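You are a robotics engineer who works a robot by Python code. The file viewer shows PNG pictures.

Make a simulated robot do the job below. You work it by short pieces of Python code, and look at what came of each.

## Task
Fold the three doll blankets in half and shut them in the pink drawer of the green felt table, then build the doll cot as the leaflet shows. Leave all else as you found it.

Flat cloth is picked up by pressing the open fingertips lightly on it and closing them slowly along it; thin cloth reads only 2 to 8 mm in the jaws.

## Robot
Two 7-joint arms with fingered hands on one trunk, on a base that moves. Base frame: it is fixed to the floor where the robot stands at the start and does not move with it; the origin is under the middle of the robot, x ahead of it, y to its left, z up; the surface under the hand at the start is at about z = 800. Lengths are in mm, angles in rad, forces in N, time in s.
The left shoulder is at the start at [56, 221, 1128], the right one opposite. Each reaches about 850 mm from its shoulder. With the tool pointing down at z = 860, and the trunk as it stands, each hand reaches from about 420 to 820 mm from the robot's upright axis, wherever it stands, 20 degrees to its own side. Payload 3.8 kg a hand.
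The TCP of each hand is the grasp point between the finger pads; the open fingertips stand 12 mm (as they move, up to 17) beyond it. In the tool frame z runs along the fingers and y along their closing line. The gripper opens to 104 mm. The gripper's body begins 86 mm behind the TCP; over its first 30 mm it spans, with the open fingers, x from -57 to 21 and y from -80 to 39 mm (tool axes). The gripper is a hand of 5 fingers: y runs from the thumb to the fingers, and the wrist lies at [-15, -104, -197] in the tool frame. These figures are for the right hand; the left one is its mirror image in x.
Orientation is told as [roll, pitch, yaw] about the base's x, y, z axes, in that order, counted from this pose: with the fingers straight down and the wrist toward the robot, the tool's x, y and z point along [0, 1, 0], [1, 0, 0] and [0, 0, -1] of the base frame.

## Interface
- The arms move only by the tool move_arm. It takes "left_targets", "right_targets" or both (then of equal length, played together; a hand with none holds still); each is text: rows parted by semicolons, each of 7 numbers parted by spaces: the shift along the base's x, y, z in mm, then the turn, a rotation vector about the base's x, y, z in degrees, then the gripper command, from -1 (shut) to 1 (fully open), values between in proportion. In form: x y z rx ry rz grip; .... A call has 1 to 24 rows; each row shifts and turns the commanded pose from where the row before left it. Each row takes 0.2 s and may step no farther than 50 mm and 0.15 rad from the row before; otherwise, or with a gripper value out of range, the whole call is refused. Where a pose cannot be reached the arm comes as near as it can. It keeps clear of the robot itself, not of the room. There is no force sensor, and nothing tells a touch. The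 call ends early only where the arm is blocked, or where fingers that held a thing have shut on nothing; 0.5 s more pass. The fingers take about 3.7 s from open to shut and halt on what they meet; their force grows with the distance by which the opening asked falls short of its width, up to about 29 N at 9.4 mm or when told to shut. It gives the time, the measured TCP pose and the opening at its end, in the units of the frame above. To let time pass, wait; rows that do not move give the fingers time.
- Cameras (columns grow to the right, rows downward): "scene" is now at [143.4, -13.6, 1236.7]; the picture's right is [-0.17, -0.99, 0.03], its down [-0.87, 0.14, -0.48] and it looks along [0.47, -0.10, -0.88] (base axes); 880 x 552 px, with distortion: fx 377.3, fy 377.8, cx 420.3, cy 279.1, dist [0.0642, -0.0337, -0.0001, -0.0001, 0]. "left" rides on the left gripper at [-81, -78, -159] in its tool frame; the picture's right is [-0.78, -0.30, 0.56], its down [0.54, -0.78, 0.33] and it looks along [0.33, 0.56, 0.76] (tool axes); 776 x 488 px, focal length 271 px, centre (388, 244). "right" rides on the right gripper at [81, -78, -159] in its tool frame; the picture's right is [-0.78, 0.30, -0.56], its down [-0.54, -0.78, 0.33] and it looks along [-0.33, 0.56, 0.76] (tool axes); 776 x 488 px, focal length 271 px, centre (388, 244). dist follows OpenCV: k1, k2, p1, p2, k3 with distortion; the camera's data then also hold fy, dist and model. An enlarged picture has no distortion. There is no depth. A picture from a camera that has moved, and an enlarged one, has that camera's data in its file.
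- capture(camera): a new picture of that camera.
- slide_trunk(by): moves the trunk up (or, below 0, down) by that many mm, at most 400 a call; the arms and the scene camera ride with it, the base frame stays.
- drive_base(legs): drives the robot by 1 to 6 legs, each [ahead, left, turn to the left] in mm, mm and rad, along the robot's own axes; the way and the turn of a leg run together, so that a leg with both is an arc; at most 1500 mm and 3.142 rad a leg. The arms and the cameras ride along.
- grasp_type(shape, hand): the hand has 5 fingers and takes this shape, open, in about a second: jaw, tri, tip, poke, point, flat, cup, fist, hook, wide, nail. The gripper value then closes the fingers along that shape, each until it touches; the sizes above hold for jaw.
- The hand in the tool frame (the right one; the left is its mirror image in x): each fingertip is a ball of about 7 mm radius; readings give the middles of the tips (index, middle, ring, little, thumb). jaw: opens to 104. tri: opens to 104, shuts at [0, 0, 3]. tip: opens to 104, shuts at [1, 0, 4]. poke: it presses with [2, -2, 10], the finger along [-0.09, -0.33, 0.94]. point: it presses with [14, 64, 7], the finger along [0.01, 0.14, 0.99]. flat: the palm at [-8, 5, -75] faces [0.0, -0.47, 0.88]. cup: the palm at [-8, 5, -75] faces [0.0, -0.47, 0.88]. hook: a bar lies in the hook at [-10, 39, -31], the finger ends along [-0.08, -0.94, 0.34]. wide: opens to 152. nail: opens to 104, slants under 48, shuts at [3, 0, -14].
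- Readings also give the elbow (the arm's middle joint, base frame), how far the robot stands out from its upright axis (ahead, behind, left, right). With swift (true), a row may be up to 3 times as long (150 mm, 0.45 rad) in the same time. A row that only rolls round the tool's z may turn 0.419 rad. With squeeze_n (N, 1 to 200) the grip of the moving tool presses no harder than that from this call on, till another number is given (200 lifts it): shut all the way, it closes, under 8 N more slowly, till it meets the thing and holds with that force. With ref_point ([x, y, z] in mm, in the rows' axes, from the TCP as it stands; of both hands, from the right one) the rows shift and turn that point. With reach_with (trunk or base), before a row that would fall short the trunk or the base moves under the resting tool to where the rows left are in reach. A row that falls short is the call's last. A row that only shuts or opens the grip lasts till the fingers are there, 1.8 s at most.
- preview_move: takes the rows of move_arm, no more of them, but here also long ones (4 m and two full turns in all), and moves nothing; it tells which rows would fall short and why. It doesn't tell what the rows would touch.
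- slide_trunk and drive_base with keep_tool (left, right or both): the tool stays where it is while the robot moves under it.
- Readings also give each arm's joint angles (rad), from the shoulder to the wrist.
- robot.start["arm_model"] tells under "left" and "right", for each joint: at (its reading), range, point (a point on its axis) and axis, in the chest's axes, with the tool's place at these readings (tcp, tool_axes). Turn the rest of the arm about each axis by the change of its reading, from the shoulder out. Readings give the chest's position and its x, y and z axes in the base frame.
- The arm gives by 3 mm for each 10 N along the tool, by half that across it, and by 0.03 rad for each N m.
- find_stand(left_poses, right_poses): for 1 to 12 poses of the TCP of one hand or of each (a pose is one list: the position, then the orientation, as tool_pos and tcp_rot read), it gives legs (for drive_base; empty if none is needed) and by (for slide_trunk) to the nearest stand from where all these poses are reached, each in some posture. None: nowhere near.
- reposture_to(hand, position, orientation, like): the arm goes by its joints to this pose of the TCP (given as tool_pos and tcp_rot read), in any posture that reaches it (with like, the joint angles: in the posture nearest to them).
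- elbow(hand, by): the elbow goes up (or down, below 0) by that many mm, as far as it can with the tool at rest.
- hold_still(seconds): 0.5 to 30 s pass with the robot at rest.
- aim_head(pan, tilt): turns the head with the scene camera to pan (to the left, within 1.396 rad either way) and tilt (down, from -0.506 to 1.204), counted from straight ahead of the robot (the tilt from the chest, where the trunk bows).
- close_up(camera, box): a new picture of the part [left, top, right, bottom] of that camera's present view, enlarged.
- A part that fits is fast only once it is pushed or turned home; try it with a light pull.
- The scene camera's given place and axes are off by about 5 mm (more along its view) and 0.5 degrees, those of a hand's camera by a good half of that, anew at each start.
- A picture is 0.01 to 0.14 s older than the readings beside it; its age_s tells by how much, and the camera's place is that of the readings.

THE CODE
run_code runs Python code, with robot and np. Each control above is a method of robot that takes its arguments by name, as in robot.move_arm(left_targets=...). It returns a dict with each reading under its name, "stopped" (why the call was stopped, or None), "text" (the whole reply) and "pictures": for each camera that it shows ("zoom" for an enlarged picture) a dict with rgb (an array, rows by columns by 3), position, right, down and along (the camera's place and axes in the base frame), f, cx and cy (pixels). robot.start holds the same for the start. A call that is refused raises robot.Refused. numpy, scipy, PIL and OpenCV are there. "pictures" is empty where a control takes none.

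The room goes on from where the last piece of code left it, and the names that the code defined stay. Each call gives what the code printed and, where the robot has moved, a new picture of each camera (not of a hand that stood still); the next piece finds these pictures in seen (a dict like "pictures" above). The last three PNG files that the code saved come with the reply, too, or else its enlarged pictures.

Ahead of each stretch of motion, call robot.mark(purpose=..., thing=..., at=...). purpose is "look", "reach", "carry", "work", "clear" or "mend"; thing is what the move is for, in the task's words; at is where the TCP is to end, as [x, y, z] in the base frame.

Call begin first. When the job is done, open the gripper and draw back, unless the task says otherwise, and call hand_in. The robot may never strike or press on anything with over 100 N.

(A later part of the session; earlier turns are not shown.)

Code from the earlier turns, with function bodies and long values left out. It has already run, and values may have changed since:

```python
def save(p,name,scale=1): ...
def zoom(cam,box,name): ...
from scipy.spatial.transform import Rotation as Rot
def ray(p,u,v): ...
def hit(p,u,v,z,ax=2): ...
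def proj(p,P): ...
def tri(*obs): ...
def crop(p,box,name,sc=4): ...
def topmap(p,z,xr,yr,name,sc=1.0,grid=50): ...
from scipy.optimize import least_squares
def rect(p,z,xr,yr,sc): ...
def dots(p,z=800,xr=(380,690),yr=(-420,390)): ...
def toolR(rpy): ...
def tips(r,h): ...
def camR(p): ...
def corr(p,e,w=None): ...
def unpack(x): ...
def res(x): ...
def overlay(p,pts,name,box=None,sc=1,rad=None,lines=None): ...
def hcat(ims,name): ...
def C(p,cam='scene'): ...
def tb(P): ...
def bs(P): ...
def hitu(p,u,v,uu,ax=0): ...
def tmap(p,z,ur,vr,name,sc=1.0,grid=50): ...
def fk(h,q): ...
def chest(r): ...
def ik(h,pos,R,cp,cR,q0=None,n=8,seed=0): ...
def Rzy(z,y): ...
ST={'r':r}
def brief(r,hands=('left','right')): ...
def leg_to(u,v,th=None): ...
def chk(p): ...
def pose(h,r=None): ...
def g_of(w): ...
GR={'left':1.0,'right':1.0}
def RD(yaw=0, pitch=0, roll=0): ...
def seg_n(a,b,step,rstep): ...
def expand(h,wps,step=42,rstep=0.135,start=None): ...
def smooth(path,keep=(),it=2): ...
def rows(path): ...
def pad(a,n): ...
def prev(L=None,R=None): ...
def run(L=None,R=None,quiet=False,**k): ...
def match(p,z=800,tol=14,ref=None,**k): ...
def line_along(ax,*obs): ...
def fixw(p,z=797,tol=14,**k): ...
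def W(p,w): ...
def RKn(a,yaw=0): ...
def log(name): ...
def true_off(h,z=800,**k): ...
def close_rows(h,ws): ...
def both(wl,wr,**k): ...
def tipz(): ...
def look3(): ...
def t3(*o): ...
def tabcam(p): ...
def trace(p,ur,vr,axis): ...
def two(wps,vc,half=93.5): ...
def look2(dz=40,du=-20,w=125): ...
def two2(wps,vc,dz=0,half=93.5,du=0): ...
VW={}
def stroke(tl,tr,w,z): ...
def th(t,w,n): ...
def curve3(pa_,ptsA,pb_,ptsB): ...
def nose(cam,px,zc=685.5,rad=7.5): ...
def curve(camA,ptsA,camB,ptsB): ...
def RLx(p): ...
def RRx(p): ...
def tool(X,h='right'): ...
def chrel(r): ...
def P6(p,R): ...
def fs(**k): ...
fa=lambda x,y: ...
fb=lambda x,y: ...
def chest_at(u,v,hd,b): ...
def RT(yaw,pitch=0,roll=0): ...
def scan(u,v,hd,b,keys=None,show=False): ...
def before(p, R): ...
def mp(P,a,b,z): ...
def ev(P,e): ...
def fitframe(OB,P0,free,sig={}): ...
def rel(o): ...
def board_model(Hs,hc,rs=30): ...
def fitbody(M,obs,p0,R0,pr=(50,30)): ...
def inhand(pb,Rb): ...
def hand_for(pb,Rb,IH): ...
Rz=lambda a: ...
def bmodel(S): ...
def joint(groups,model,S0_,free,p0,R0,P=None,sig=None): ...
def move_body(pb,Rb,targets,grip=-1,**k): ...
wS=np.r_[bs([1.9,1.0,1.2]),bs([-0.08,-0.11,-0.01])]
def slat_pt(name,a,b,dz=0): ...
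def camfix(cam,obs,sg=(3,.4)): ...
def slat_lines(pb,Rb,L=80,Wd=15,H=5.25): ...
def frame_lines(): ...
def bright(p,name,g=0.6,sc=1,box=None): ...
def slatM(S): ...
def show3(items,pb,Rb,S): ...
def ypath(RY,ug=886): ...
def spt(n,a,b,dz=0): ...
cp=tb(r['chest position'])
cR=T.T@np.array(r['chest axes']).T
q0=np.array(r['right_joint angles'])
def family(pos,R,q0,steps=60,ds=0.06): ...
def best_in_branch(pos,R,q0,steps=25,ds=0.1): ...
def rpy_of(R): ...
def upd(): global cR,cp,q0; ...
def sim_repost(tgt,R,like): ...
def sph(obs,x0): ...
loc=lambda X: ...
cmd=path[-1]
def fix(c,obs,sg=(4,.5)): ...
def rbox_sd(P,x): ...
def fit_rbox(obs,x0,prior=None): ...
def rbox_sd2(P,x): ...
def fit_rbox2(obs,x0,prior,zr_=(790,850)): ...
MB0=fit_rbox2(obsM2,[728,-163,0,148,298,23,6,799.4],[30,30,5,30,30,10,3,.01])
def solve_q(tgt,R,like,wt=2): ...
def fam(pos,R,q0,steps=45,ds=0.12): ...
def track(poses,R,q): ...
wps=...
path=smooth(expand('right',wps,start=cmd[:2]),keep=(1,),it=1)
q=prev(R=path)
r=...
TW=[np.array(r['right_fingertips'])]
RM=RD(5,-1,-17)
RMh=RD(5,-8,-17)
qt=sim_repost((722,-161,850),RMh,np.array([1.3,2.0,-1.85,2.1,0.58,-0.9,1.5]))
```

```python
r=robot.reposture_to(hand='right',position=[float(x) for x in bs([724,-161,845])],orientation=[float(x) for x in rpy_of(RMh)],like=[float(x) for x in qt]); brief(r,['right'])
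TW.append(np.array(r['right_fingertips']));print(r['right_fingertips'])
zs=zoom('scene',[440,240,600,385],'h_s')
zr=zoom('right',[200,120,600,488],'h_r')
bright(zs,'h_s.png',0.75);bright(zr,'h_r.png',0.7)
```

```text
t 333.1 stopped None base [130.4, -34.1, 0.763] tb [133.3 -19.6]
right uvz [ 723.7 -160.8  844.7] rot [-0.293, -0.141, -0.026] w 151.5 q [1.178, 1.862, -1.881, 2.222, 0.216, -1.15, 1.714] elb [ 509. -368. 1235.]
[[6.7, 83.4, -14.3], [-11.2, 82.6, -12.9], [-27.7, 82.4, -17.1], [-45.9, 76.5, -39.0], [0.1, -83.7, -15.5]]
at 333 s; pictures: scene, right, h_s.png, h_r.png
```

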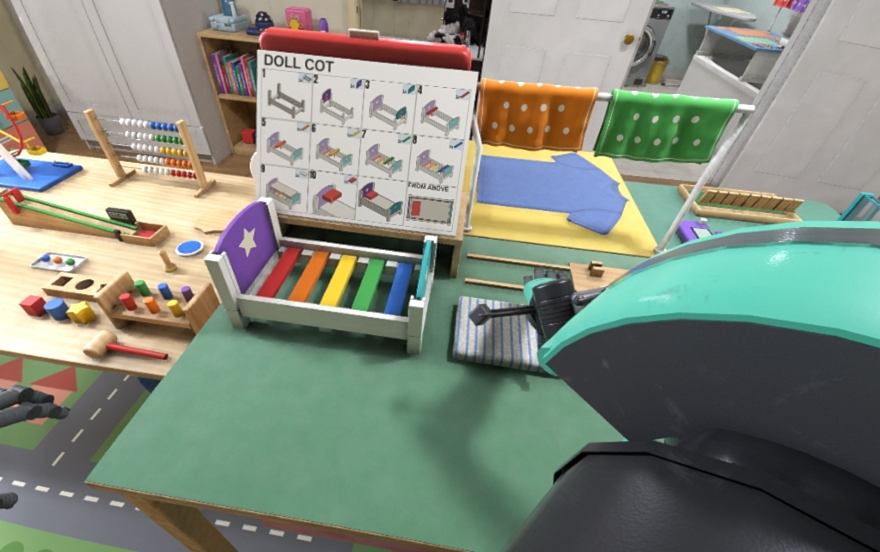

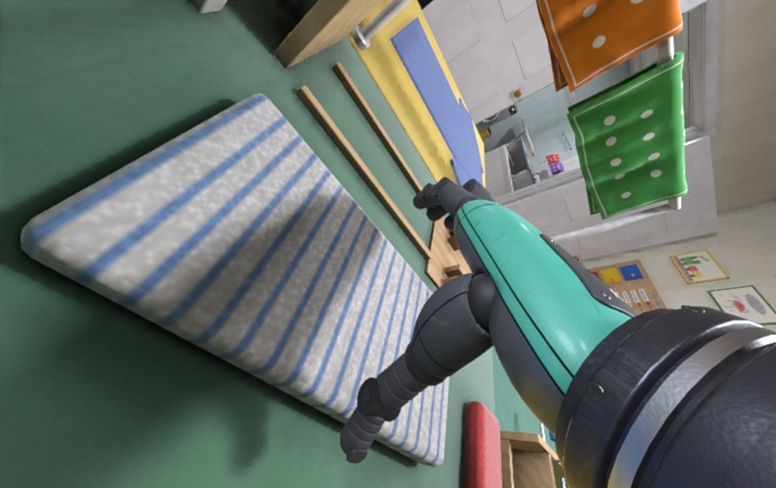

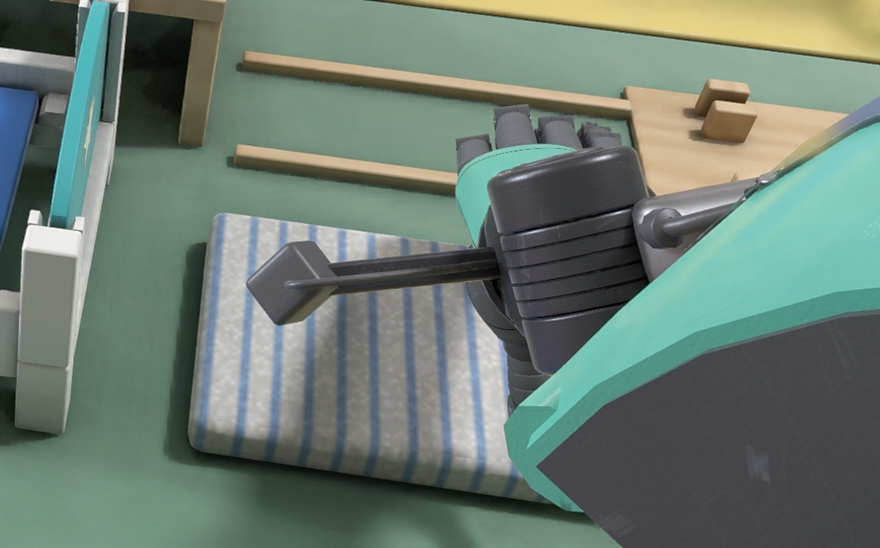

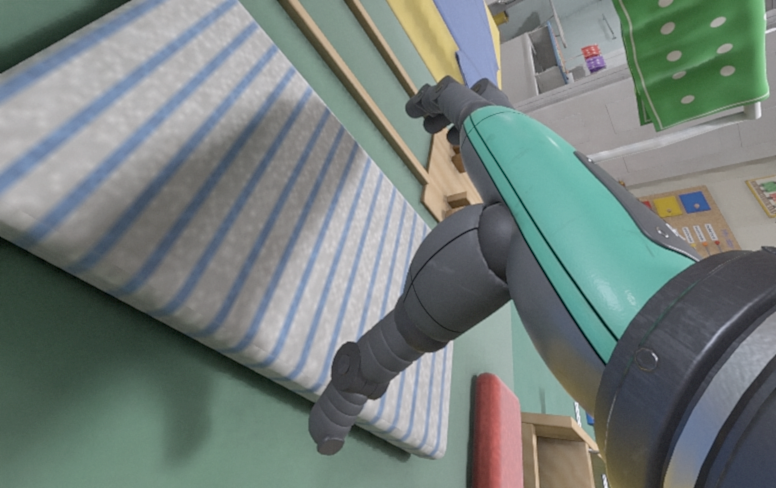

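```python
MB=MB0.copy()
def camfix_box(cams,x,pts=(),sg=(3,.4)):
    def f(w):
        o=[]
        for c,L in cams:
            cw=W(c,w)
            for a,b in L:
                O,d=ray(cw,a,b);O=tb(O);d=tb(d);t=(np.linspace(x[7]-10,x[7]+x[5]+15,401)-O[2])/d[2];o.append(rbox_sd2(O+t[:,None]*d,x).min()/0.6)
        for c,P,a,b in pts: o+=list((proj(W(c,w),P)-[a,b])/1.2)
        return np.r_[o,w[:3]/sg[0],w[3:]/sg[1]]
    so=least_squares(f,np.zeros(6),loss='soft_l1',diff_step=None);w=so.x;print(so.fun[:-6].round(1))
    tp=np.array(ST['r']['right_tool_pos']);d=w[:3]+np.cross(np.radians(w[3:]),tp-cams[0][0]['position']);print('shift at TCP',tb(d).round(1),tb(w[3:]).round(2));return w
cf=C(seen['right'],'right');cz=C(zr,'right')
w=camfix_box([(cz,[(0,73),(100,20),(238,0),(310,88),(380,168),(428,226),(452,345),(446,445),(440,458),(425,457),(375,434),(290,389),(140,311),(0,236)]),(cf,[(20,238),(26,222),(130,160),(255,94),(266,96),(25,251)])],MB,pts=[(cf,bs([875,-5.2,799.4]),287,68)])
cw=W(cz,w);ph,Rh=pose('right');tp=tips(ST['r'],'right')
def corrP(P,c,w): return c['position']+w[:3]+Rot.from_rotvec(np.radians(w[3:])).as_matrix()@(P-c['position'])
for i in range(5): print(i,tb(tp[i]).round(1),tb(corrP(tp[i],cz,w)).round(1),proj(cz,tp[i]).round())
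zt=zoom('right',[320,385,420,475],'h_t');bright(zt,'h_t.png',0.55)
overlay(C(zt,'right'),[tp[4]],'o1.png',rad=7)
zf=zoom('right',[400,165,490,245],'h_f');c=C(zf,'right');c['rgb']=(255*(c['rgb']/255.)**0.55).astype(np.uint8)
overlay(c,list(tp[:3]),'o2.png',rad=7);
```

```text
[ 0.7 -0.8  0.1 -1.4  1.   0.4 -0.5  0.9 -0.6 -0.8  0.4  0.4  1.   0.5 -0.2  0.4  1.9 -0.8 -0.4 -0.6 -1.3 -0.1]
shift at TCP [1.8 1.3 1.1] [ 0.37 -0.11 -0.06]
0 [ 803.5 -143.5  868.1] [ 805.3 -142.5  869.5] [411. 104.]
1 [ 803.6 -161.1  871.7] [ 805.4 -160.1  873. ] [430. 122.]
2 [ 803.4 -175.7  880.4] [ 805.1 -174.8  881.6] [452. 135.]
3 [ 794.8 -187.6  905.5] [ 796.5 -186.8  906.6] [497. 144.]
4 [ 638.7 -163.3  847.6] [ 640.5 -161.9  848.6] [323. 419.]
at 333 s; pictures: o1.png, h_f.png, o2.png
```

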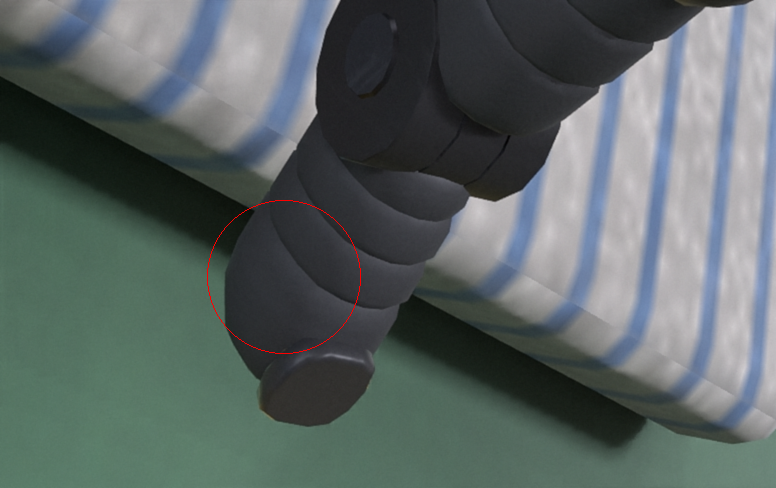

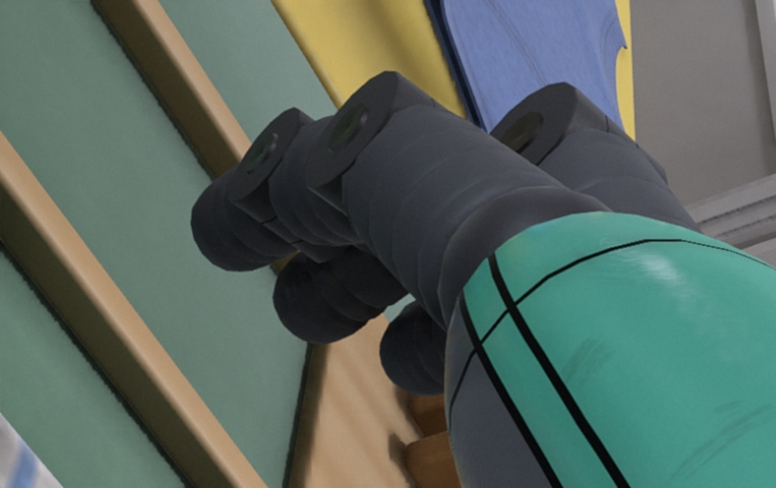

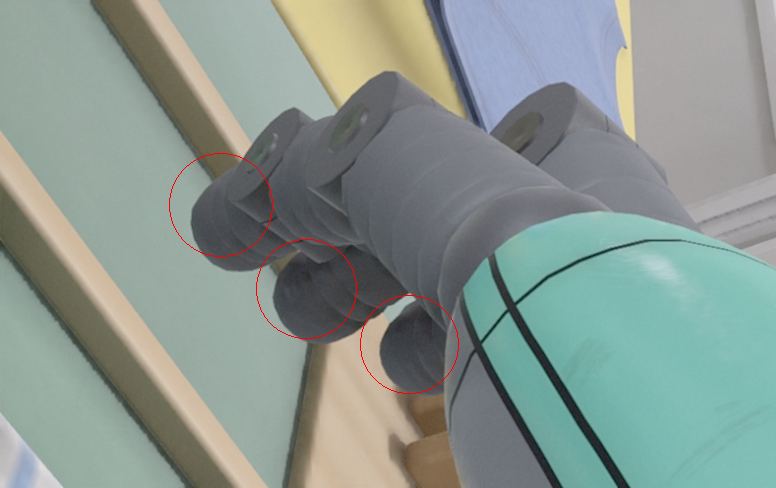

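```python
def toolplane(c,a,b,x0):
    o,d=ray(c,a,b);o=Rh.T@(tb(o)-ph);d=Rh.T@tb(d);return (o+d*(x0-o[0])/d[0]).round(1)
ct=C(zt,'right');cfz=C(zf,'right')
print('thumb axis',[toolplane(ct,a,b,-2) for a,b in [(520,20),(440,110),(385,190),(335,275),(310,310)]])
print('thumb DIP disc',toolplane(ct,371,55,7),'nail',toolplane(ct,317,387,-2))
print('thumb inner',[toolplane(ct,a,b,0) for a,b in [(318,115),(285,165),(255,210),(226,285),(228,325),(260,380)]])
print('idx DIP',toolplane(cfz,262,152,13),'PIP',toolplane(cfz,347,128,15),'tip',toolplane(cfz,237,225,6),'mid tip',toolplane(cfz,319,298,-11),'midPIP',toolplane(cfz,521,132,-3))
zl=robot.capture(camera='left')['pictures']['left'];save(zl,'h_l.png')
print(proj(zl,tp[4]),proj(zl,tp[0]))
```

```text
thumb axis [array([ -2. , -59.4, -38.2]), array([ -2. , -67.7, -29.7]), array([ -2. , -74.8, -24.5]), array([ -2. , -82.1, -20.5]), array([ -2. , -85.3, -18.1])]
thumb DIP disc [  7.  -65.9 -30.3] nail [ -2.  -89.9 -22.9]
thumb inner [array([  0. , -70.7, -12.1]), array([  0. , -75.5,  -8.9]), array([  0. , -79.8,  -6. ]), array([  0. , -86.2,  -5.2]), array([  0. , -88.8,  -8.1]), array([  0. , -91.2, -16.7])]
idx DIP [ 13.   75.9 -32. ] PIP [ 15.   63.6 -52.4] tip [  6.   77.  -19.1] mid tip [-11.   78.4 -16.9] midPIP [ -3.   74.  -59.8]
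[ 842.331 -162.968] [667.759 -87.984]
at 333 s; pictures: h_l.png
```

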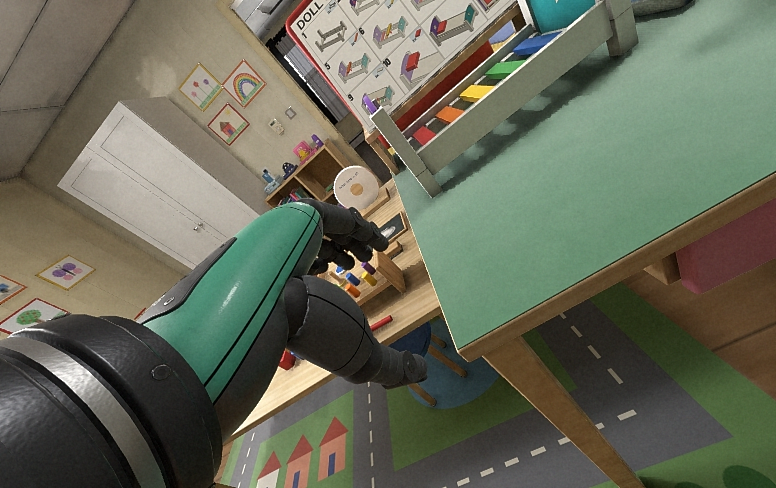

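```python
zl=zoom('left',[350,320,450,410],'h_l');bright(zl,'h_l.png',0.55)
tl=tips(ST['r'],'left');cl=C(zl,'left');print(proj(cl,tl[4]),ST['r']['left_fingertips'])
zm=zoom('right',[150,300,350,440],'h_m');bright(zm,'h_m.png',0.55)
```

```text
[470.43  259.149] [[-6.0, 46.7, 4.5], [9.9, 47.6, 4.0], [27.2, 46.6, 0.7], [42.0, 48.0, -16.1], [0.4, -47.5, 3.2]]
at 333 s; pictures: h_l.png, h_m.png
```

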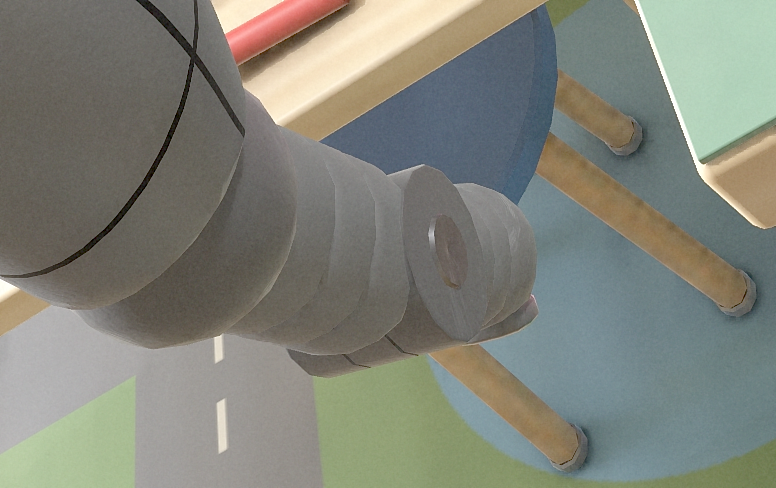

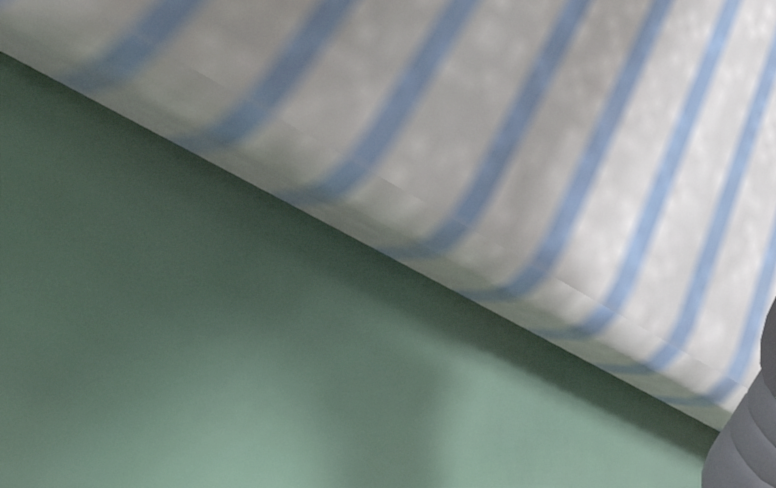

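```python
pl_,Rl_=pose('left')
def toolplaneL(c,a,b,x0):
    o,d=ray(c,a,b);o=Rl_.T@(tb(o)-pl_);d=Rl_.T@tb(d);return (o+d*(x0-o[0])/d[0]).round(1)
print([toolplaneL(cl,448,252,x) for x in(-6,-8)],toolplaneL(cl,470,259,0))
# 2D model: thumb and finger against the rounded (or sharp) section
def thumb(s):   # s: mm closed from full spread along y
    y=-83.7+s;z=-15.5+1.05*s-0.0135*s*s;sl=np.radians(51-1.25*s)
    return np.array([y,z]),np.array([y+23*np.sin(sl),z-23*np.cos(sl)])
def finger(s):
    y=83-s;z=-13.5+1.05*s-0.0135*s*s;sl=np.radians(21-1.0*s)
    return np.array([y,z]),np.array([y-20*np.sin(sl),z-20*np.cos(sl)])
def gap(seg,u0,z0,pit,side,r):
    c,s_=np.cos(pit),np.sin(pit);f=lambda p:np.array([u0+p[0]*c-p[1]*s_,z0-p[0]*s_-p[1]*c])
    a,b=f(seg[0]),f(seg[1]);P=a+np.linspace(0,1,60)[:,None]*(b-a)
    q=np.c_[side*(P[:,0]-728)-(74-r),P[:,1]-(823.4-r)];d=np.linalg.norm(np.maximum(q,0),axis=1)+np.minimum(q.max(1),0)-r-6.8;i=d.argmin();m=np.maximum(q[i],0)
    return d[i],np.degrees(np.arctan2(m[1],m[0])),a
for r_ in(6.3,0.5):
  for pit in(0,2,4,6):
    for zf_ in(812,816,820):
        p=np.radians(pit);z0=zf_+83*np.sin(p)-13.5*np.cos(p)
        u0=720
        while gap(finger(0),u0,z0,p,1,r_)[0]<0.3:u0+=0.2
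        s=0
        g0=gap(thumb(0),u0,z0,p,-1,r_)[0]
        while s<25 and gap(thumb(s),u0,z0,p,-1,r_)[0]>0:s+=0.2
        a=gap(thumb(s),u0,z0,p,-1,r_);b=gap(finger(0),u0,z0,p,1,r_)
        print(r_,'pitch',pit,'zf',zf_,'TCP %.1f %.1f'%(u0,z0),'thumb gap0 %.1f s %.1f ang %.0f'%(g0,s,a[1]),a[2].round(1),'finger ang %.0f'%b[1])
```

```text
[array([ -6. , -48.9, -13.6]), array([ -8. , -49.7, -17.4])] [  0.  -47.6   2.3]
6.3 pitch 0 zf 812 TCP 729.2 798.5 thumb gap0 -6.2 s 0.0 ang 53 [645.5 814. ] finger ang 20
6.3 pitch 0 zf 816 TCP 727.6 802.5 thumb gap0 -2.1 s 0.0 ang 51 [643.9 818. ] finger ang 21
6.3 pitch 0 zf 820 TCP 726.0 806.5 thumb gap0 2.0 s 1.8 ang 49 [644.1 820.2] finger ang 21
6.3 pitch 2 zf 812 TCP 728.4 801.4 thumb gap0 -1.9 s 0.0 ang 54 [645.3 819.8] finger ang 19
6.3 pitch 2 zf 816 TCP 727.0 805.4 thumb gap0 2.1 s 1.8 ang 50 [645.6 821.9] finger ang 19
6.3 pitch 2 zf 820 TCP 725.6 809.4 thumb gap0 6.2 s 5.0 ang 46 [647.3 822.7] finger ang 19
6.3 pitch 4 zf 812 TCP 727.6 804.3 thumb gap0 2.6 s 2.2 ang 52 [647.2 823.2] finger ang 17
6.3 pitch 4 zf 816 TCP 726.4 808.3 thumb gap0 6.5 s 5.2 ang 48 [648.8 824.2] finger ang 18
6.3 pitch 4 zf 820 TCP 725.2 812.3 thumb gap0 10.5 s 8.0 ang 45 [650.2 825.5] finger ang 17
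6.3 pitch 6 zf 812 TCP 727.0 807.2 thumb gap0 7.0 s 5.4 ang 50 [650.2 825.6] finger ang 15
6.3 pitch 6 zf 816 TCP 726.0 811.2 thumb gap0 10.9 s 8.2 ang 49 [651.7 826.9] finger ang 15
6.3 pitch 6 zf 820 TCP 725.0 815.2 thumb gap0 14.8 s 11.2 ang 58 [653.5 828.2] finger ang 15
0.5 pitch 0 zf 812 TCP 731.0 798.5 thumb gap0 -8.9 s 0.0 ang 0 [647.3 814. ] finger ang 20
0.5 pitch 0 zf 816 TCP 729.4 802.5 thumb gap0 -5.6 s 0.0 ang 45 [645.7 818. ] finger ang 22
0.5 pitch 0 zf 820 TCP 727.8 806.5 thumb gap0 -1.5 s 0.0 ang 50 [644.1 822. ] finger ang 21
0.5 pitch 2 zf 812 TCP 730.0 801.4 thumb gap0 -5.2 s 0.0 ang 49 [646.9 819.8] finger ang 19
0.5 pitch 2 zf 816 TCP 728.6 805.4 thumb gap0 -1.1 s 0.0 ang 53 [645.5 823.8] finger ang 18
0.5 pitch 2 zf 820 TCP 727.2 809.4 thumb gap0 2.9 s 2.2 ang 50 [646.2 825.5] finger ang 19
0.5 pitch 4 zf 812 TCP 729.2 804.3 thumb gap0 -0.6 s 0.0 ang 54 [646.8 825.6] finger ang 18
0.5 pitch 4 zf 816 TCP 728.0 808.3 thumb gap0 3.3 s 2.6 ang 52 [648.  826.8] finger ang 16
0.5 pitch 4 zf 820 TCP 726.6 812.3 thumb gap0 7.4 s 5.6 ang 47 [649.4 827.8] finger ang 17
0.5 pitch 6 zf 812 TCP 728.4 807.2 thumb gap0 4.0 s 3.0 ang 52 [649.4 828.1] finger ang 14
0.5 pitch 6 zf 816 TCP 727.4 811.2 thumb gap0 7.9 s 5.8 ang 61 [651.  829.2] finger ang 15
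0.5 pitch 6 zf 820 TCP 726.2 815.2 thumb gap0 12.0 s 9.2 ang 77 [652.8 830. ] finger ang 15
at 333 s; pictures: none, as the robot has not moved
```

```python
RM=RD(3,3,2); gp=np.array([725.6,-159,809.2])
path=expand('right',[((727,-160,836),RD(4,-4,-11),1,1),((728,-159.5,826),RD(3,0,-4),1,1),((728.3,-159,816),RM,1,1),((728.3,-159,810.5),RM,1,1)])
q=prev(R=path)
if 'every row is in reach' in q['text']:
    r=run(R=path); cmd=path[-1]; print(r['right_fingertips'])
    zr=zoom('right',[200,120,600,488],'h_r');bright(zr,'h_r.png',0.7)
    zt=zoom('right',[310,380,420,480],'h_t');bright(zt,'h_t.png',0.55)
    zf=zoom('right',[385,155,495,255],'h_f');bright(zf,'h_f.png',0.55)
```

```text
every row is in reach
right fingertips at the last pose, as now bent (base frame): [[791.0, -237.0, 821.0], [790.0, -254.0, 819.0], [789.0, -271.0, 823.0], [783.0, -289.0, 844.0], [624.0, -234.0, 830.0]]
t 334.3 stopped None base [130.4, -34.2, 0.763] tb [133.4 -19.7]
right uvz [ 728.7 -159.1  811.2] rot [0.031, 0.051, -0.052] w 151.5 q [1.176, 1.923, -1.899, 2.046, 0.456, -0.644, 1.686] elb [ 496. -377. 1242.]
  err right [ 0.4 -0.1  0.7] [-0.2 -0.1  0.3]
[[6.7, 83.4, -14.3], [-11.2, 82.6, -12.9], [-27.7, 82.4, -17.1], [-45.9, 76.5, -39.0], [0.1, -83.7, -15.5]]
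at 334 s; pictures: scene, right, h_r.png, h_t.png, h_f.png
```

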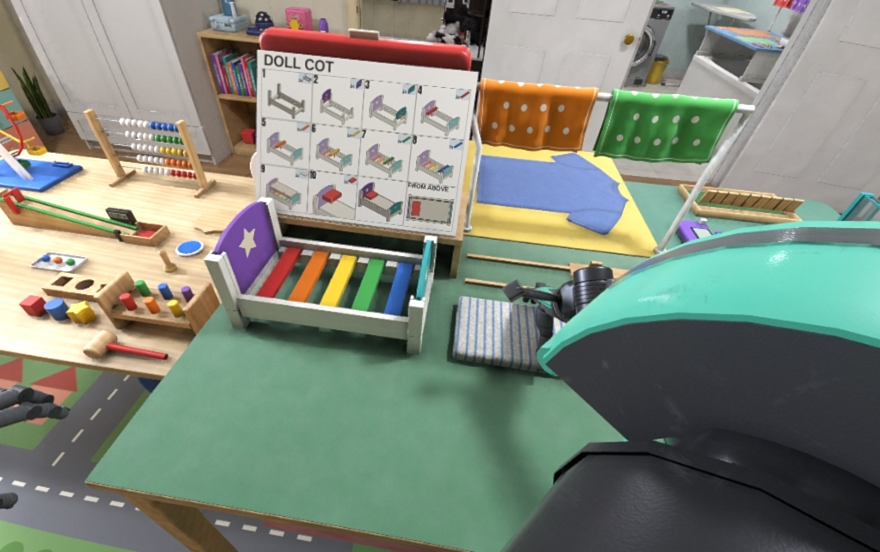

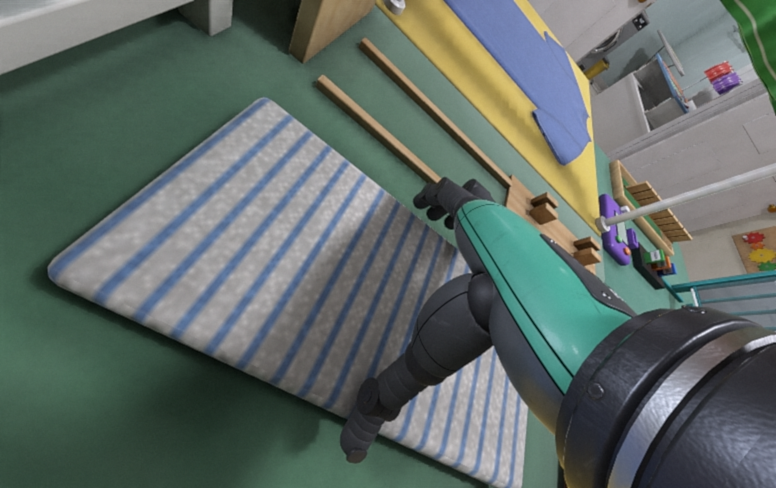

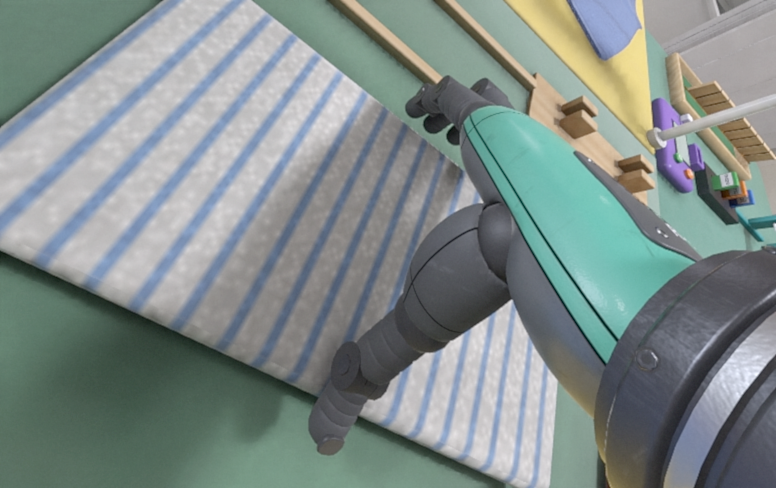

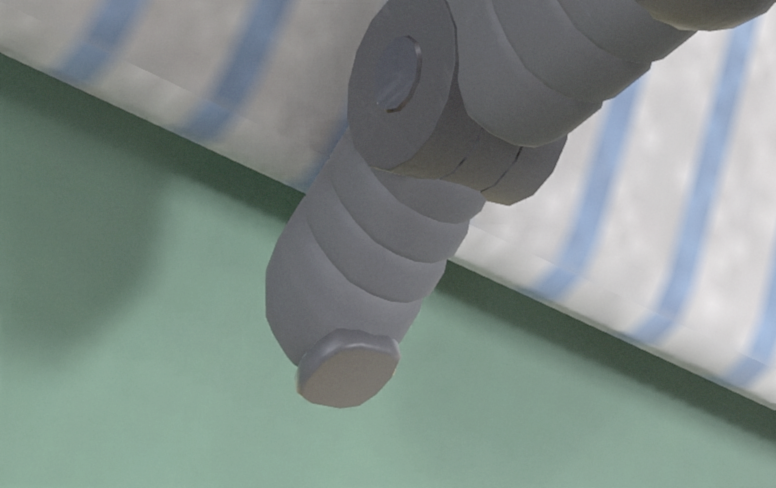

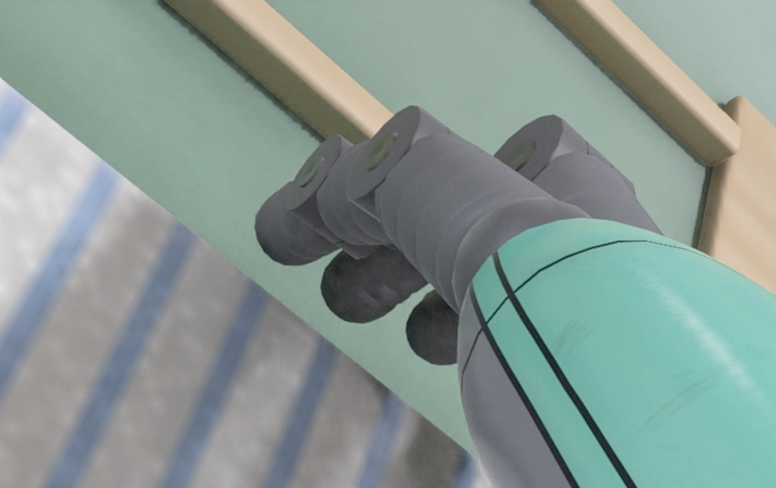

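```python
cf=C(seen['right'],'right');cz=C(zr,'right');ct=C(zt,'right');cfz=C(zf,'right')
w=camfix_box([(cz,[(0,127),(160,3),(250,0),(345,76),(556,378),(550,487),(465,463),(280,381),(130,310),(0,251)]),(cf,[(47,272),(53,261),(255,101),(268,98),(52,281)]),(ct,[(0,53),(300,191),(450,260),(770,406)]),(cfz,[(0,77),(250,279),(470,452)])],MB,pts=[(cf,bs([875,-5.2,799.4]),303,64)])
ph,Rh=pose('right');tp=tips(ST['r'],'right')
for i,(c,a,b) in {0:(cfz,296,226),1:(cfz,359,286),2:(cfz,443,329),4:(ct,335,285)}.items():
    P=corrP(tp[i],cz,w);O,d=ray(W(c,w),a,b);Q=O+d*((P-O)@d);print(i,tb(tp[i]).round(1),tb(P).round(1),tb(Q).round(1))
```

```text
[ 0.8  0.3 -0.5 -0.5 -1.3  0.8 -0.8  1.1  0.1  0.5 -0.8 -0.3  0.4 -0.2 -0.7  0.2  0.2  0.2 -0.1  0.4  0.   0.7 -0.9 -0.3]
shift at TCP [2.3 1.7 0.9] [ 0.28 -0.17 -0.31]
0 [ 812.2 -148.   821.4] [ 814.6 -146.8  822.6] [ 813.9 -150.1  823.4]
1 [ 812.3 -165.9  819.5] [ 814.6 -164.6  820.6] [ 814.4 -166.5  821.4]
2 [ 813.3 -182.5  823.2] [ 815.4 -181.3  824.2] [ 815.4 -183.1  825.4]
4 [ 646.  -164.2  830.9] [ 648.3 -162.2  831.6] [ 647.9 -163.7  832.4]
at 334 s; pictures: none, as the robot has not moved
```

```python
gw=lambda w:float(np.clip(w/76-1,-1,1))
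gp=np.array([723.3,-159,808.3])
path=expand('right',[((727,-159,808.3),RM,1,1),(gp,RM,1,1),(gp,RM,gw(131),1)],start=cmd[:2])
r=run(R=path,squeeze_n=12); cmd=path[-1]; print(r['right_fingertips'])
zt=zoom('right',[310,380,420,480],'h_t');bright(zt,'h_t.png',0.55)
zf=zoom('right',[385,155,495,255],'h_f');bright(zf,'h_f.png',0.55)
```

```text
t 335.9 stopped None base [130.5, -34.2, 0.763] tb [133.5 -19.7]
right uvz [ 723.7 -159.   809.7] rot [0.03, 0.052, -0.051] w 145.9 q [1.176, 1.925, -1.908, 2.056, 0.436, -0.649, 1.703] elb [ 496. -377. 1242.]
  err right [ 0.4 -0.   1.4] [-0.3 -0.   0.4]
[[6.6, 80.9, -12.9], [-10.6, 80.3, -9.9], [-27.8, 79.5, -12.2], [-42.5, 69.7, -29.0], [0.0, -81.0, -11.9]]
at 336 s; pictures: scene, right, h_t.png, h_f.png
```

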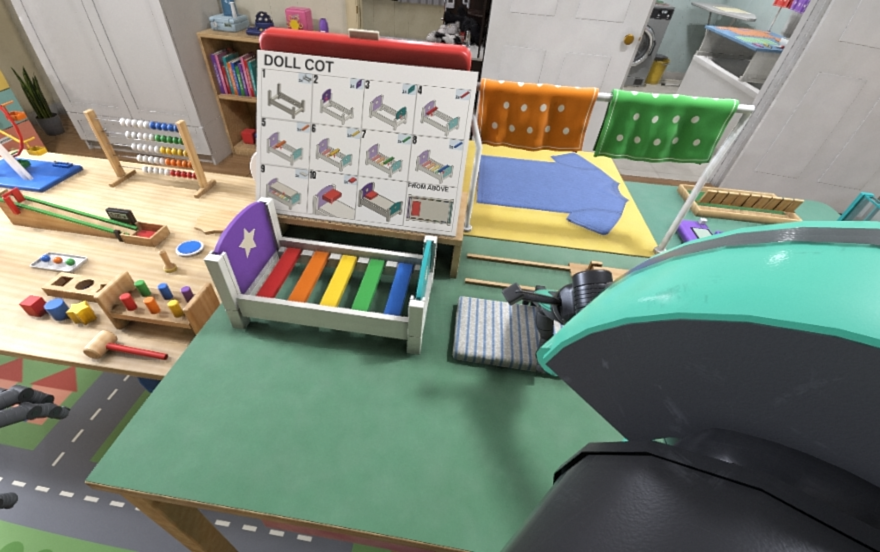

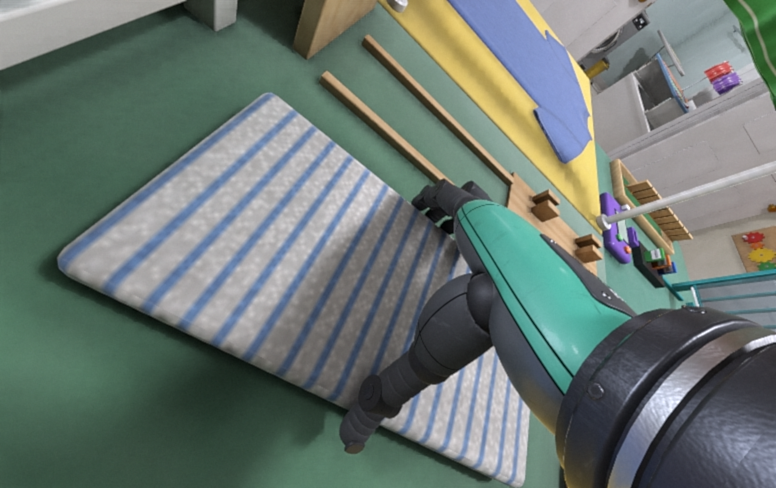

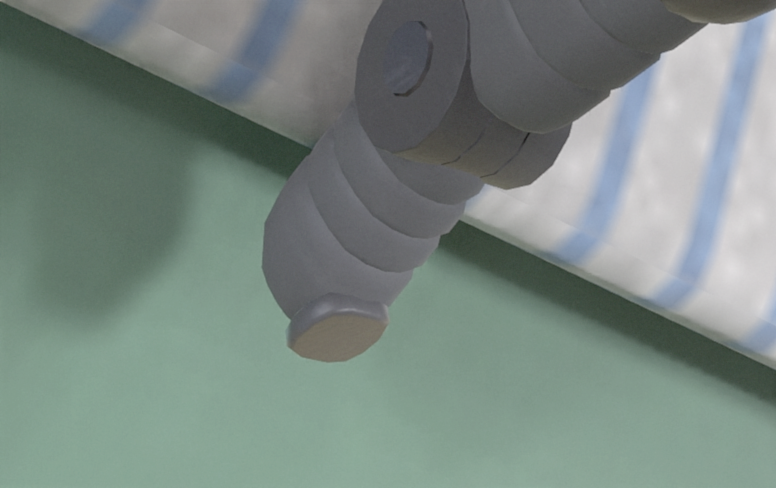

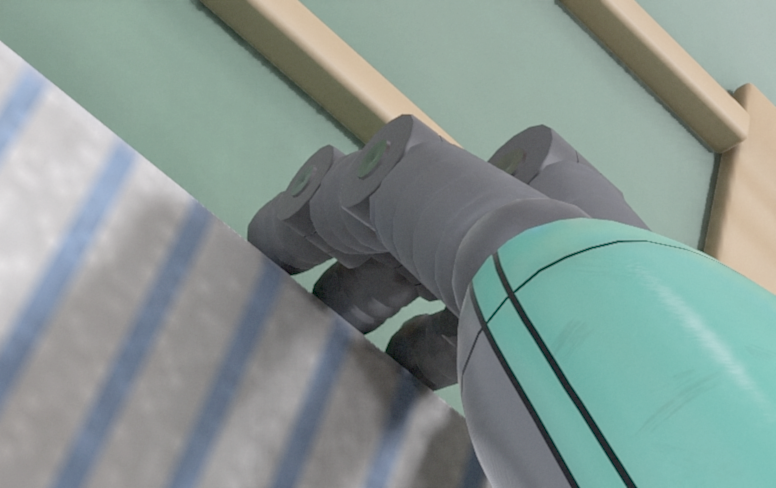

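```python
robot.mark(purpose='carry',thing='mattress',at=list(bs([750,225,876])))
g=GR['right'];VW['mg0']=seen['right']
path=expand('right',[(gp+[0,0,3],RM,g,1),(gp+[0,0,7],RM,g,1),(gp+[0,0,12],RM,g,1)],start=cmd[:2])
r=run(R=path); cmd=path[-1]; print(r['right_fingertips'])
zt=zoom('right',[310,380,420,480],'h_t');bright(zt,'h_t.png',0.55)
zf=zoom('right',[385,155,495,255],'h_f');bright(zf,'h_f.png',0.55)
zs=zoom('scene',[440,280,580,385],'h_s')
```

```text
t 337.0 stopped None base [130.4, -34.2, 0.763] tb [133.4 -19.7]
right uvz [ 723.9 -159.1  820.9] rot [0.03, 0.051, -0.052] w 142.4 q [1.168, 1.953, -1.873, 2.082, 0.473, -0.66, 1.667] elb [ 489. -381. 1247.]
  err right [ 0.6 -0.1  0.6] [-0.3 -0.1  0.3]
[[5.9, 75.2, -9.2], [-10.7, 77.1, -8.6], [-28.1, 76.5, -11.5], [-42.5, 69.7, -29.0], [-1.0, -73.7, -6.7]]
at 337 s; pictures: scene, right, h_t.png, h_f.png, h_s.png
```

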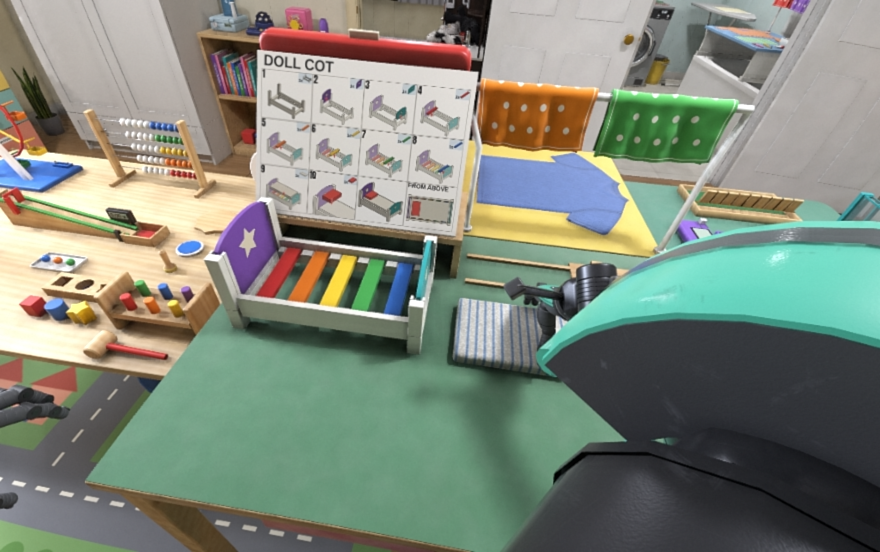

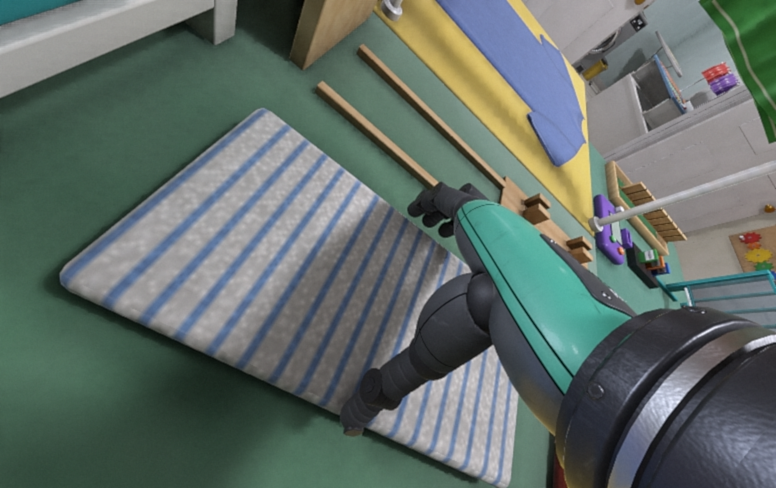

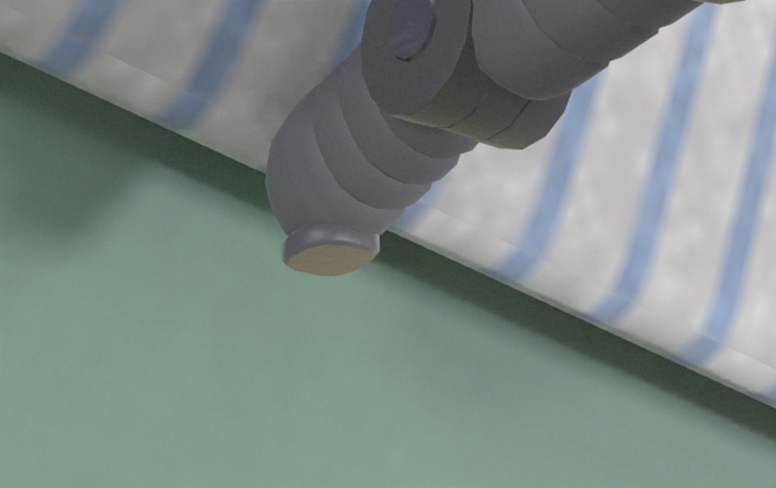

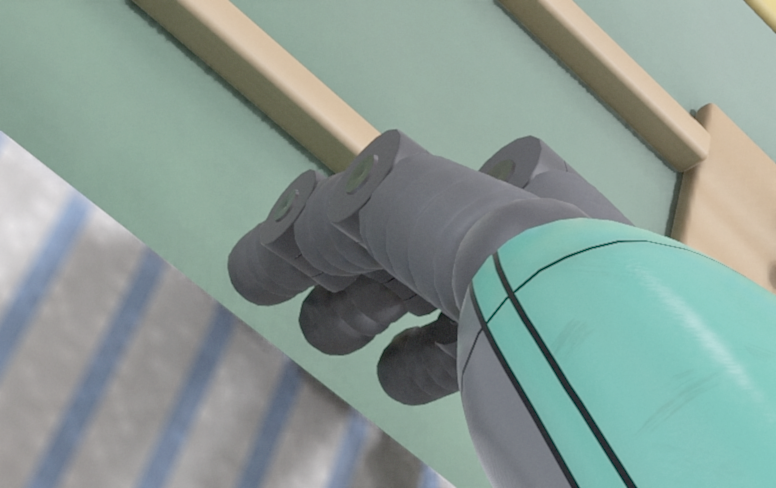

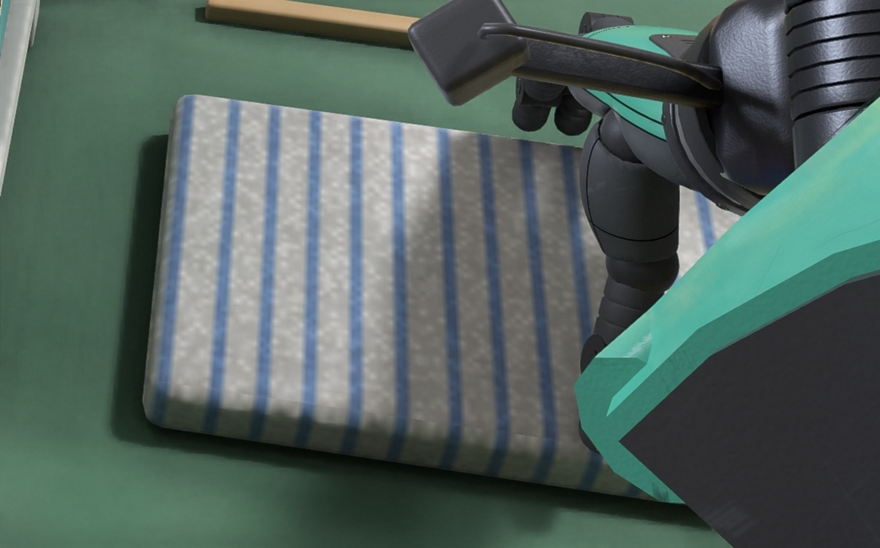

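```python
upd(); qL=np.array(ST['r']['left_joint angles'])
print('shoulders',(cp+cR@fk('left',qL)[2][1]).round(),(cp+cR@fk('right',q0)[2][1]).round())
def show_ik(h,nm,pos,R,q=None,n=5):
    o=ik(h,pos,R,cp,cR,q if q is not None else (qL if h=='left' else q0),n=n)
    print(nm,np.round(pos),[(float(a),float(b),c.tolist(),d.tolist()) for a,b,c,d in o[:2]])
ptL=np.array([-14,64,0.])   # 'point' tip centre, left hand
for yaw,pit in[(-30,-10),(-15,-15),(-45,-10)]:
    R=RD(yaw,pit,0)
    for tip in[(460,221,812),(673,221,985),(673,221,885)]:
        show_ik('left',f'L point {yaw} {pit}',np.array(tip)-R@ptL,R)
for pos,R in[((809,-163,815),RD(90,0,0)),((622,-163,815),RD(90,0,0)),((541,-330,815),RD(90,-30,0)),((541,-100,815),RD(90,-30,0)),((541,60,815),RD(90,-30,0)),((622,221,815),RD(90,0,0)),((834,221,985),RD(90,0,0)),((834,221,885),RD(90,0,0))]:
    show_ik('right','R',pos,R)
```

```text
shoulders [ -15.  144. 1217.] [ 324. -141. 1217.]
L point -30 -10 [412. 265. 801.] [(0.0, 0.77, [1.05, 0.68, -1.57, 1.74, 1.42, -0.53, -0.51], [-6.0, 403.0, 1080.0]), (0.0, 0.77, [0.78, 0.64, -1.24, 1.74, 1.29, -0.71, -0.58], [-22.0, 373.0, 1034.0])]
L point -30 -10 [625. 265. 974.] [(0.0, 0.44, [1.51, 0.04, -1.57, 1.02, 1.89, -0.77, -0.61], [186.0, 354.0, 1178.0]), (0.0, 0.44, [1.47, 0.04, -1.51, 1.02, 1.82, -0.8, -0.6], [186.0, 353.0, 1169.0])]
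L point -30 -10 [625. 265. 874.] [(0.0, 0.36, [1.29, -0.04, -1.52, 0.84, 1.83, -0.71, -0.8], [193.0, 326.0, 1119.0]), (0.0, 0.36, [1.27, -0.04, -1.48, 0.84, 1.78, -0.73, -0.79], [192.0, 325.0, 1114.0])]
L point -15 -15 [404. 251. 795.] [(0.0, 0.62, [0.76, 0.74, -1.38, 1.9, 0.78, -0.48, 0.06], [-50.0, 374.0, 1039.0]), (0.0, 0.62, [0.92, 0.75, -1.55, 1.9, 0.71, -0.41, 0.24], [-39.0, 392.0, 1063.0])]
L point -15 -15 [617. 251. 968.] [(0.0, 0.57, [1.37, 0.17, -1.46, 1.35, 1.25, -0.66, 0.06], [152.0, 373.0, 1141.0]), (0.0, 0.57, [1.41, 0.17, -1.52, 1.35, 1.28, -0.63, 0.07], [153.0, 375.0, 1151.0])]
L point -15 -15 [617. 251. 868.] [(0.0, 0.52, [1.24, 0.11, -1.56, 1.19, 1.25, -0.48, -0.05], [156.0, 353.0, 1101.0]), (0.0, 0.51, [1.19, 0.11, -1.5, 1.19, 1.21, -0.52, -0.08], [153.0, 349.0, 1091.0])]
L point -45 -10 [425. 275. 801.] [(0.0, 0.97, [1.11, 0.57, -1.57, 1.52, 1.86, -0.71, -1.07], [29.0, 402.0, 1085.0]), (0.0, 0.97, [1.11, 0.57, -1.57, 1.52, 1.86, -0.71, -1.07], [29.0, 402.0, 1085.0])]
L point -45 -10 [638. 275. 974.] [(0.0, 0.14, [1.44, -0.26, -1.23, 0.42, 1.87, -1.15, -1.18], [238.0, 285.0, 1171.0]), (0.0, 0.13, [1.43, -0.27, -1.18, 0.42, 1.82, -1.16, -1.18], [238.0, 284.0, 1169.0])]
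L point -45 -10 [638. 275. 874.] [(10.2, 0.04, [1.32, -0.36, -1.37, 0.19, 2.04, -1.03, -1.42], [246.0, 253.0, 1139.0]), (10.2, 0.04, [1.33, -0.36, -1.45, 0.19, 2.13, -1.02, -1.43], [246.0, 253.0, 1139.0])]
R [ 809 -163  815] [(0.0, 0.97, [0.21, 1.6, -0.9, 1.13, -0.32, 0.9, 1.31], [561.0, -313.0, 1205.0]), (0.0, 0.97, [0.21, 1.6, -0.91, 1.13, -0.32, 0.9, 1.31], [561.0, -313.0, 1205.0])]
R [ 622 -163  815] [(0.0, 0.55, [0.37, 2.01, -1.45, 1.96, 0.31, 0.46, 0.7], [520.0, -338.0, 1312.0]), (0.0, 0.55, [0.59, 2.01, -1.6, 1.96, 0.07, 0.44, 0.9], [505.0, -356.0, 1301.0])]
R [ 541 -330  815] [(0.0, 0.29, [-0.29, 1.63, -1.66, 1.32, 0.94, 1.71, -0.04], [544.0, -335.0, 1206.0]), (0.0, 0.29, [-0.29, 1.63, -1.66, 1.32, 0.94, 1.71, -0.04], [544.0, -335.0, 1206.0])]
R [ 541 -100  815] [(0.0, 0.55, [0.07, 1.82, -1.47, 1.96, 0.93, 1.01, -0.06], [548.0, -325.0, 1261.0]), (0.0, 0.55, [0.06, 1.82, -1.46, 1.96, 0.93, 1.01, -0.06], [549.0, -324.0, 1261.0])]
R [541  60 815] [(0.0, 0.43, [0.09, 1.61, -1.09, 2.08, 1.13, 0.51, -0.16], [558.0, -318.0, 1203.0]), (0.0, 0.43, [0.09, 1.61, -1.09, 2.08, 1.13, 0.51, -0.16], [558.0, -318.0, 1203.0])]
R [622 221 815] [(0.0, 0.81, [0.94, 1.06, -1.28, 1.7, 1.24, -0.64, -0.08], [594.0, -193.0, 1115.0]), (0.0, 0.81, [0.98, 1.07, -1.34, 1.7, 1.25, -0.62, -0.07], [597.0, -192.0, 1120.0])]
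R [834 221 985] [(0.0, 0.85, [1.41, 0.87, -1.22, 0.89, 1.79, -1.13, -0.8], [614.0, -114.0, 1178.0]), (0.0, 0.85, [1.52, 0.88, -1.45, 0.89, 1.95, -1.06, -0.83], [616.0, -116.0, 1195.0])]
R [834 221 885] [(0.0, 0.7, [1.27, 0.78, -1.27, 0.74, 1.9, -0.97, -0.97], [605.0, -96.0, 1143.0]), (0.0, 0.7, [1.32, 0.79, -1.39, 0.74, -1.15, 0.95, 2.16], [607.0, -95.0, 1151.0])]
at 337 s; pictures: none, as the robot has not moved
```

```python
cs=W(C(zs),wS)
def fit_pose(obs,x0,free=(0,1,2),zr_=(790,850)):
    rays=[]
    for c,L in obs:
        for a,b in L:
            o,d=ray(c,a,b);o=tb(o);d=tb(d);t=(np.linspace(*zr_,601)-o[2])/d[2];rays.append(o+t[:,None]*d)
    R_=np.array(rays);free=list(free)
    def un(y): x=np.array(x0,float);x[free]=y;return x
    so=least_squares(lambda y:rbox_sd2(R_,un(y)).min(1),np.array(x0,float)[free],loss='soft_l1');print(un(so.x).round(1),so.fun.round(1));return un(so.x)
MB=fit_pose([(cs,[(200,96),(400,121),(570,147),(176,101),(160,235),(143,400),(165,428),(400,467),(630,497)])],MB0)
RT=RD(90,0,0);g=g_of(70)
p0=cmd[0]
wps=[(p0+[0,0,40],RM,1,1),((724,-163,865),RT,g),((724,-163,828),RT,g,1),((620,-162,828),RT,g,2),((556,-118,828),RT,g,1),((550,0,828),RT,g,2),((519,221,828),RT,g,4)]
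q=prev(R=expand('right',wps,start=cmd[:2]))
track([(724,-163,828),(620,-162,828),(556,-118,828),(552,-40,828),(540,80,828),(519,221,828)],RT,np.array([0.9,1.9,-1.6,1.6,-0.5,0.6,1.6]))
```

```text
[ 722.9 -163.3    0.1  148.1  298.    23.4    6.3  799.4] [-0.2  0.8 -0.2  0.  -0.2  0.1 -0.2  1.1 -0.4]
every row is in reach
right fingertips at the last pose, as now bent (base frame): [[542.0, 240.0, 837.0], [559.0, 239.0, 837.0], [576.0, 236.0, 840.0], [590.0, 228.0, 858.0], [532.0, 90.0, 835.0]]
(724, -163, 828) best [ 0.9   1.86 -1.65  1.6  -0.36  0.69  1.33] 0.71 [ 518. -358. 1252.] ends [-1.1  2.5 -0.8  1.6  1.5  1.3  0.3] [ 609.  -98. 1276.] [ 2.8  2.5 -2.3  1.6 -1.8  1.5  1.8] [ 415. -322. 1005.]
(620, -162, 828) best [ 0.71  2.05 -1.66  2.   -0.11  0.45  1.05] 0.51 [ 490. -367. 1303.] ends [ 2.2  2.5 -2.3  2.  -1.5  1.1  1.9] [ 343. -404. 1089.] [-1.   2.5 -0.9  2.   1.5  1.2  0. ] [ 601.  -97. 1305.]
(556, -118, 828) best [ 0.7   2.07 -1.69  2.25 -0.12  0.22  1.04] 0.27 [ 486. -368. 1308.] ends [ 2.   2.6 -2.3  2.2 -1.6  0.9  2.1] [ 323. -417. 1120.] [-0.9  2.6 -0.8  2.2  1.6  1.  -0.2] [ 592. -100. 1330.]
(552, -40, 828) best [ 0.32  1.94 -1.22  2.3  -0.05  0.02  1.17] 0.22 [ 535. -329. 1296.] ends [ 2.3  2.5 -2.6  2.3 -1.9  1.   2.4] [ 353. -391. 1067.] [-0.8  2.5 -0.6  2.3  1.8  0.8 -0.2] [ 583. -113. 1353.]
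(540, 80, 828) best [-0.73  1.99 -0.03  2.25  0.11 -0.22  1.34] 0.26 [ 597. -232. 1278.] ends [-0.8  2.5 -0.2  2.3 -0.9 -0.5  2.8] [ 584.  -95. 1346.] [-1.1  1.6  0.5  2.3  0.9 -0.4  0.3] [ 570. -301. 1204.]
(519, 221, 828) best [-1.09  2.5   0.43  2.01  0.14 -0.29  1.79] 0.07 [ 600.  -70. 1289.] ends [-1.1  2.6  0.4  2.   0.  -0.3  2. ] [ 594.  -58. 1298.] [-1.1  2.4  0.5  2.   0.3 -0.3  1.5] [ 608.  -88. 1273.]
at 337 s; pictures: scene
```

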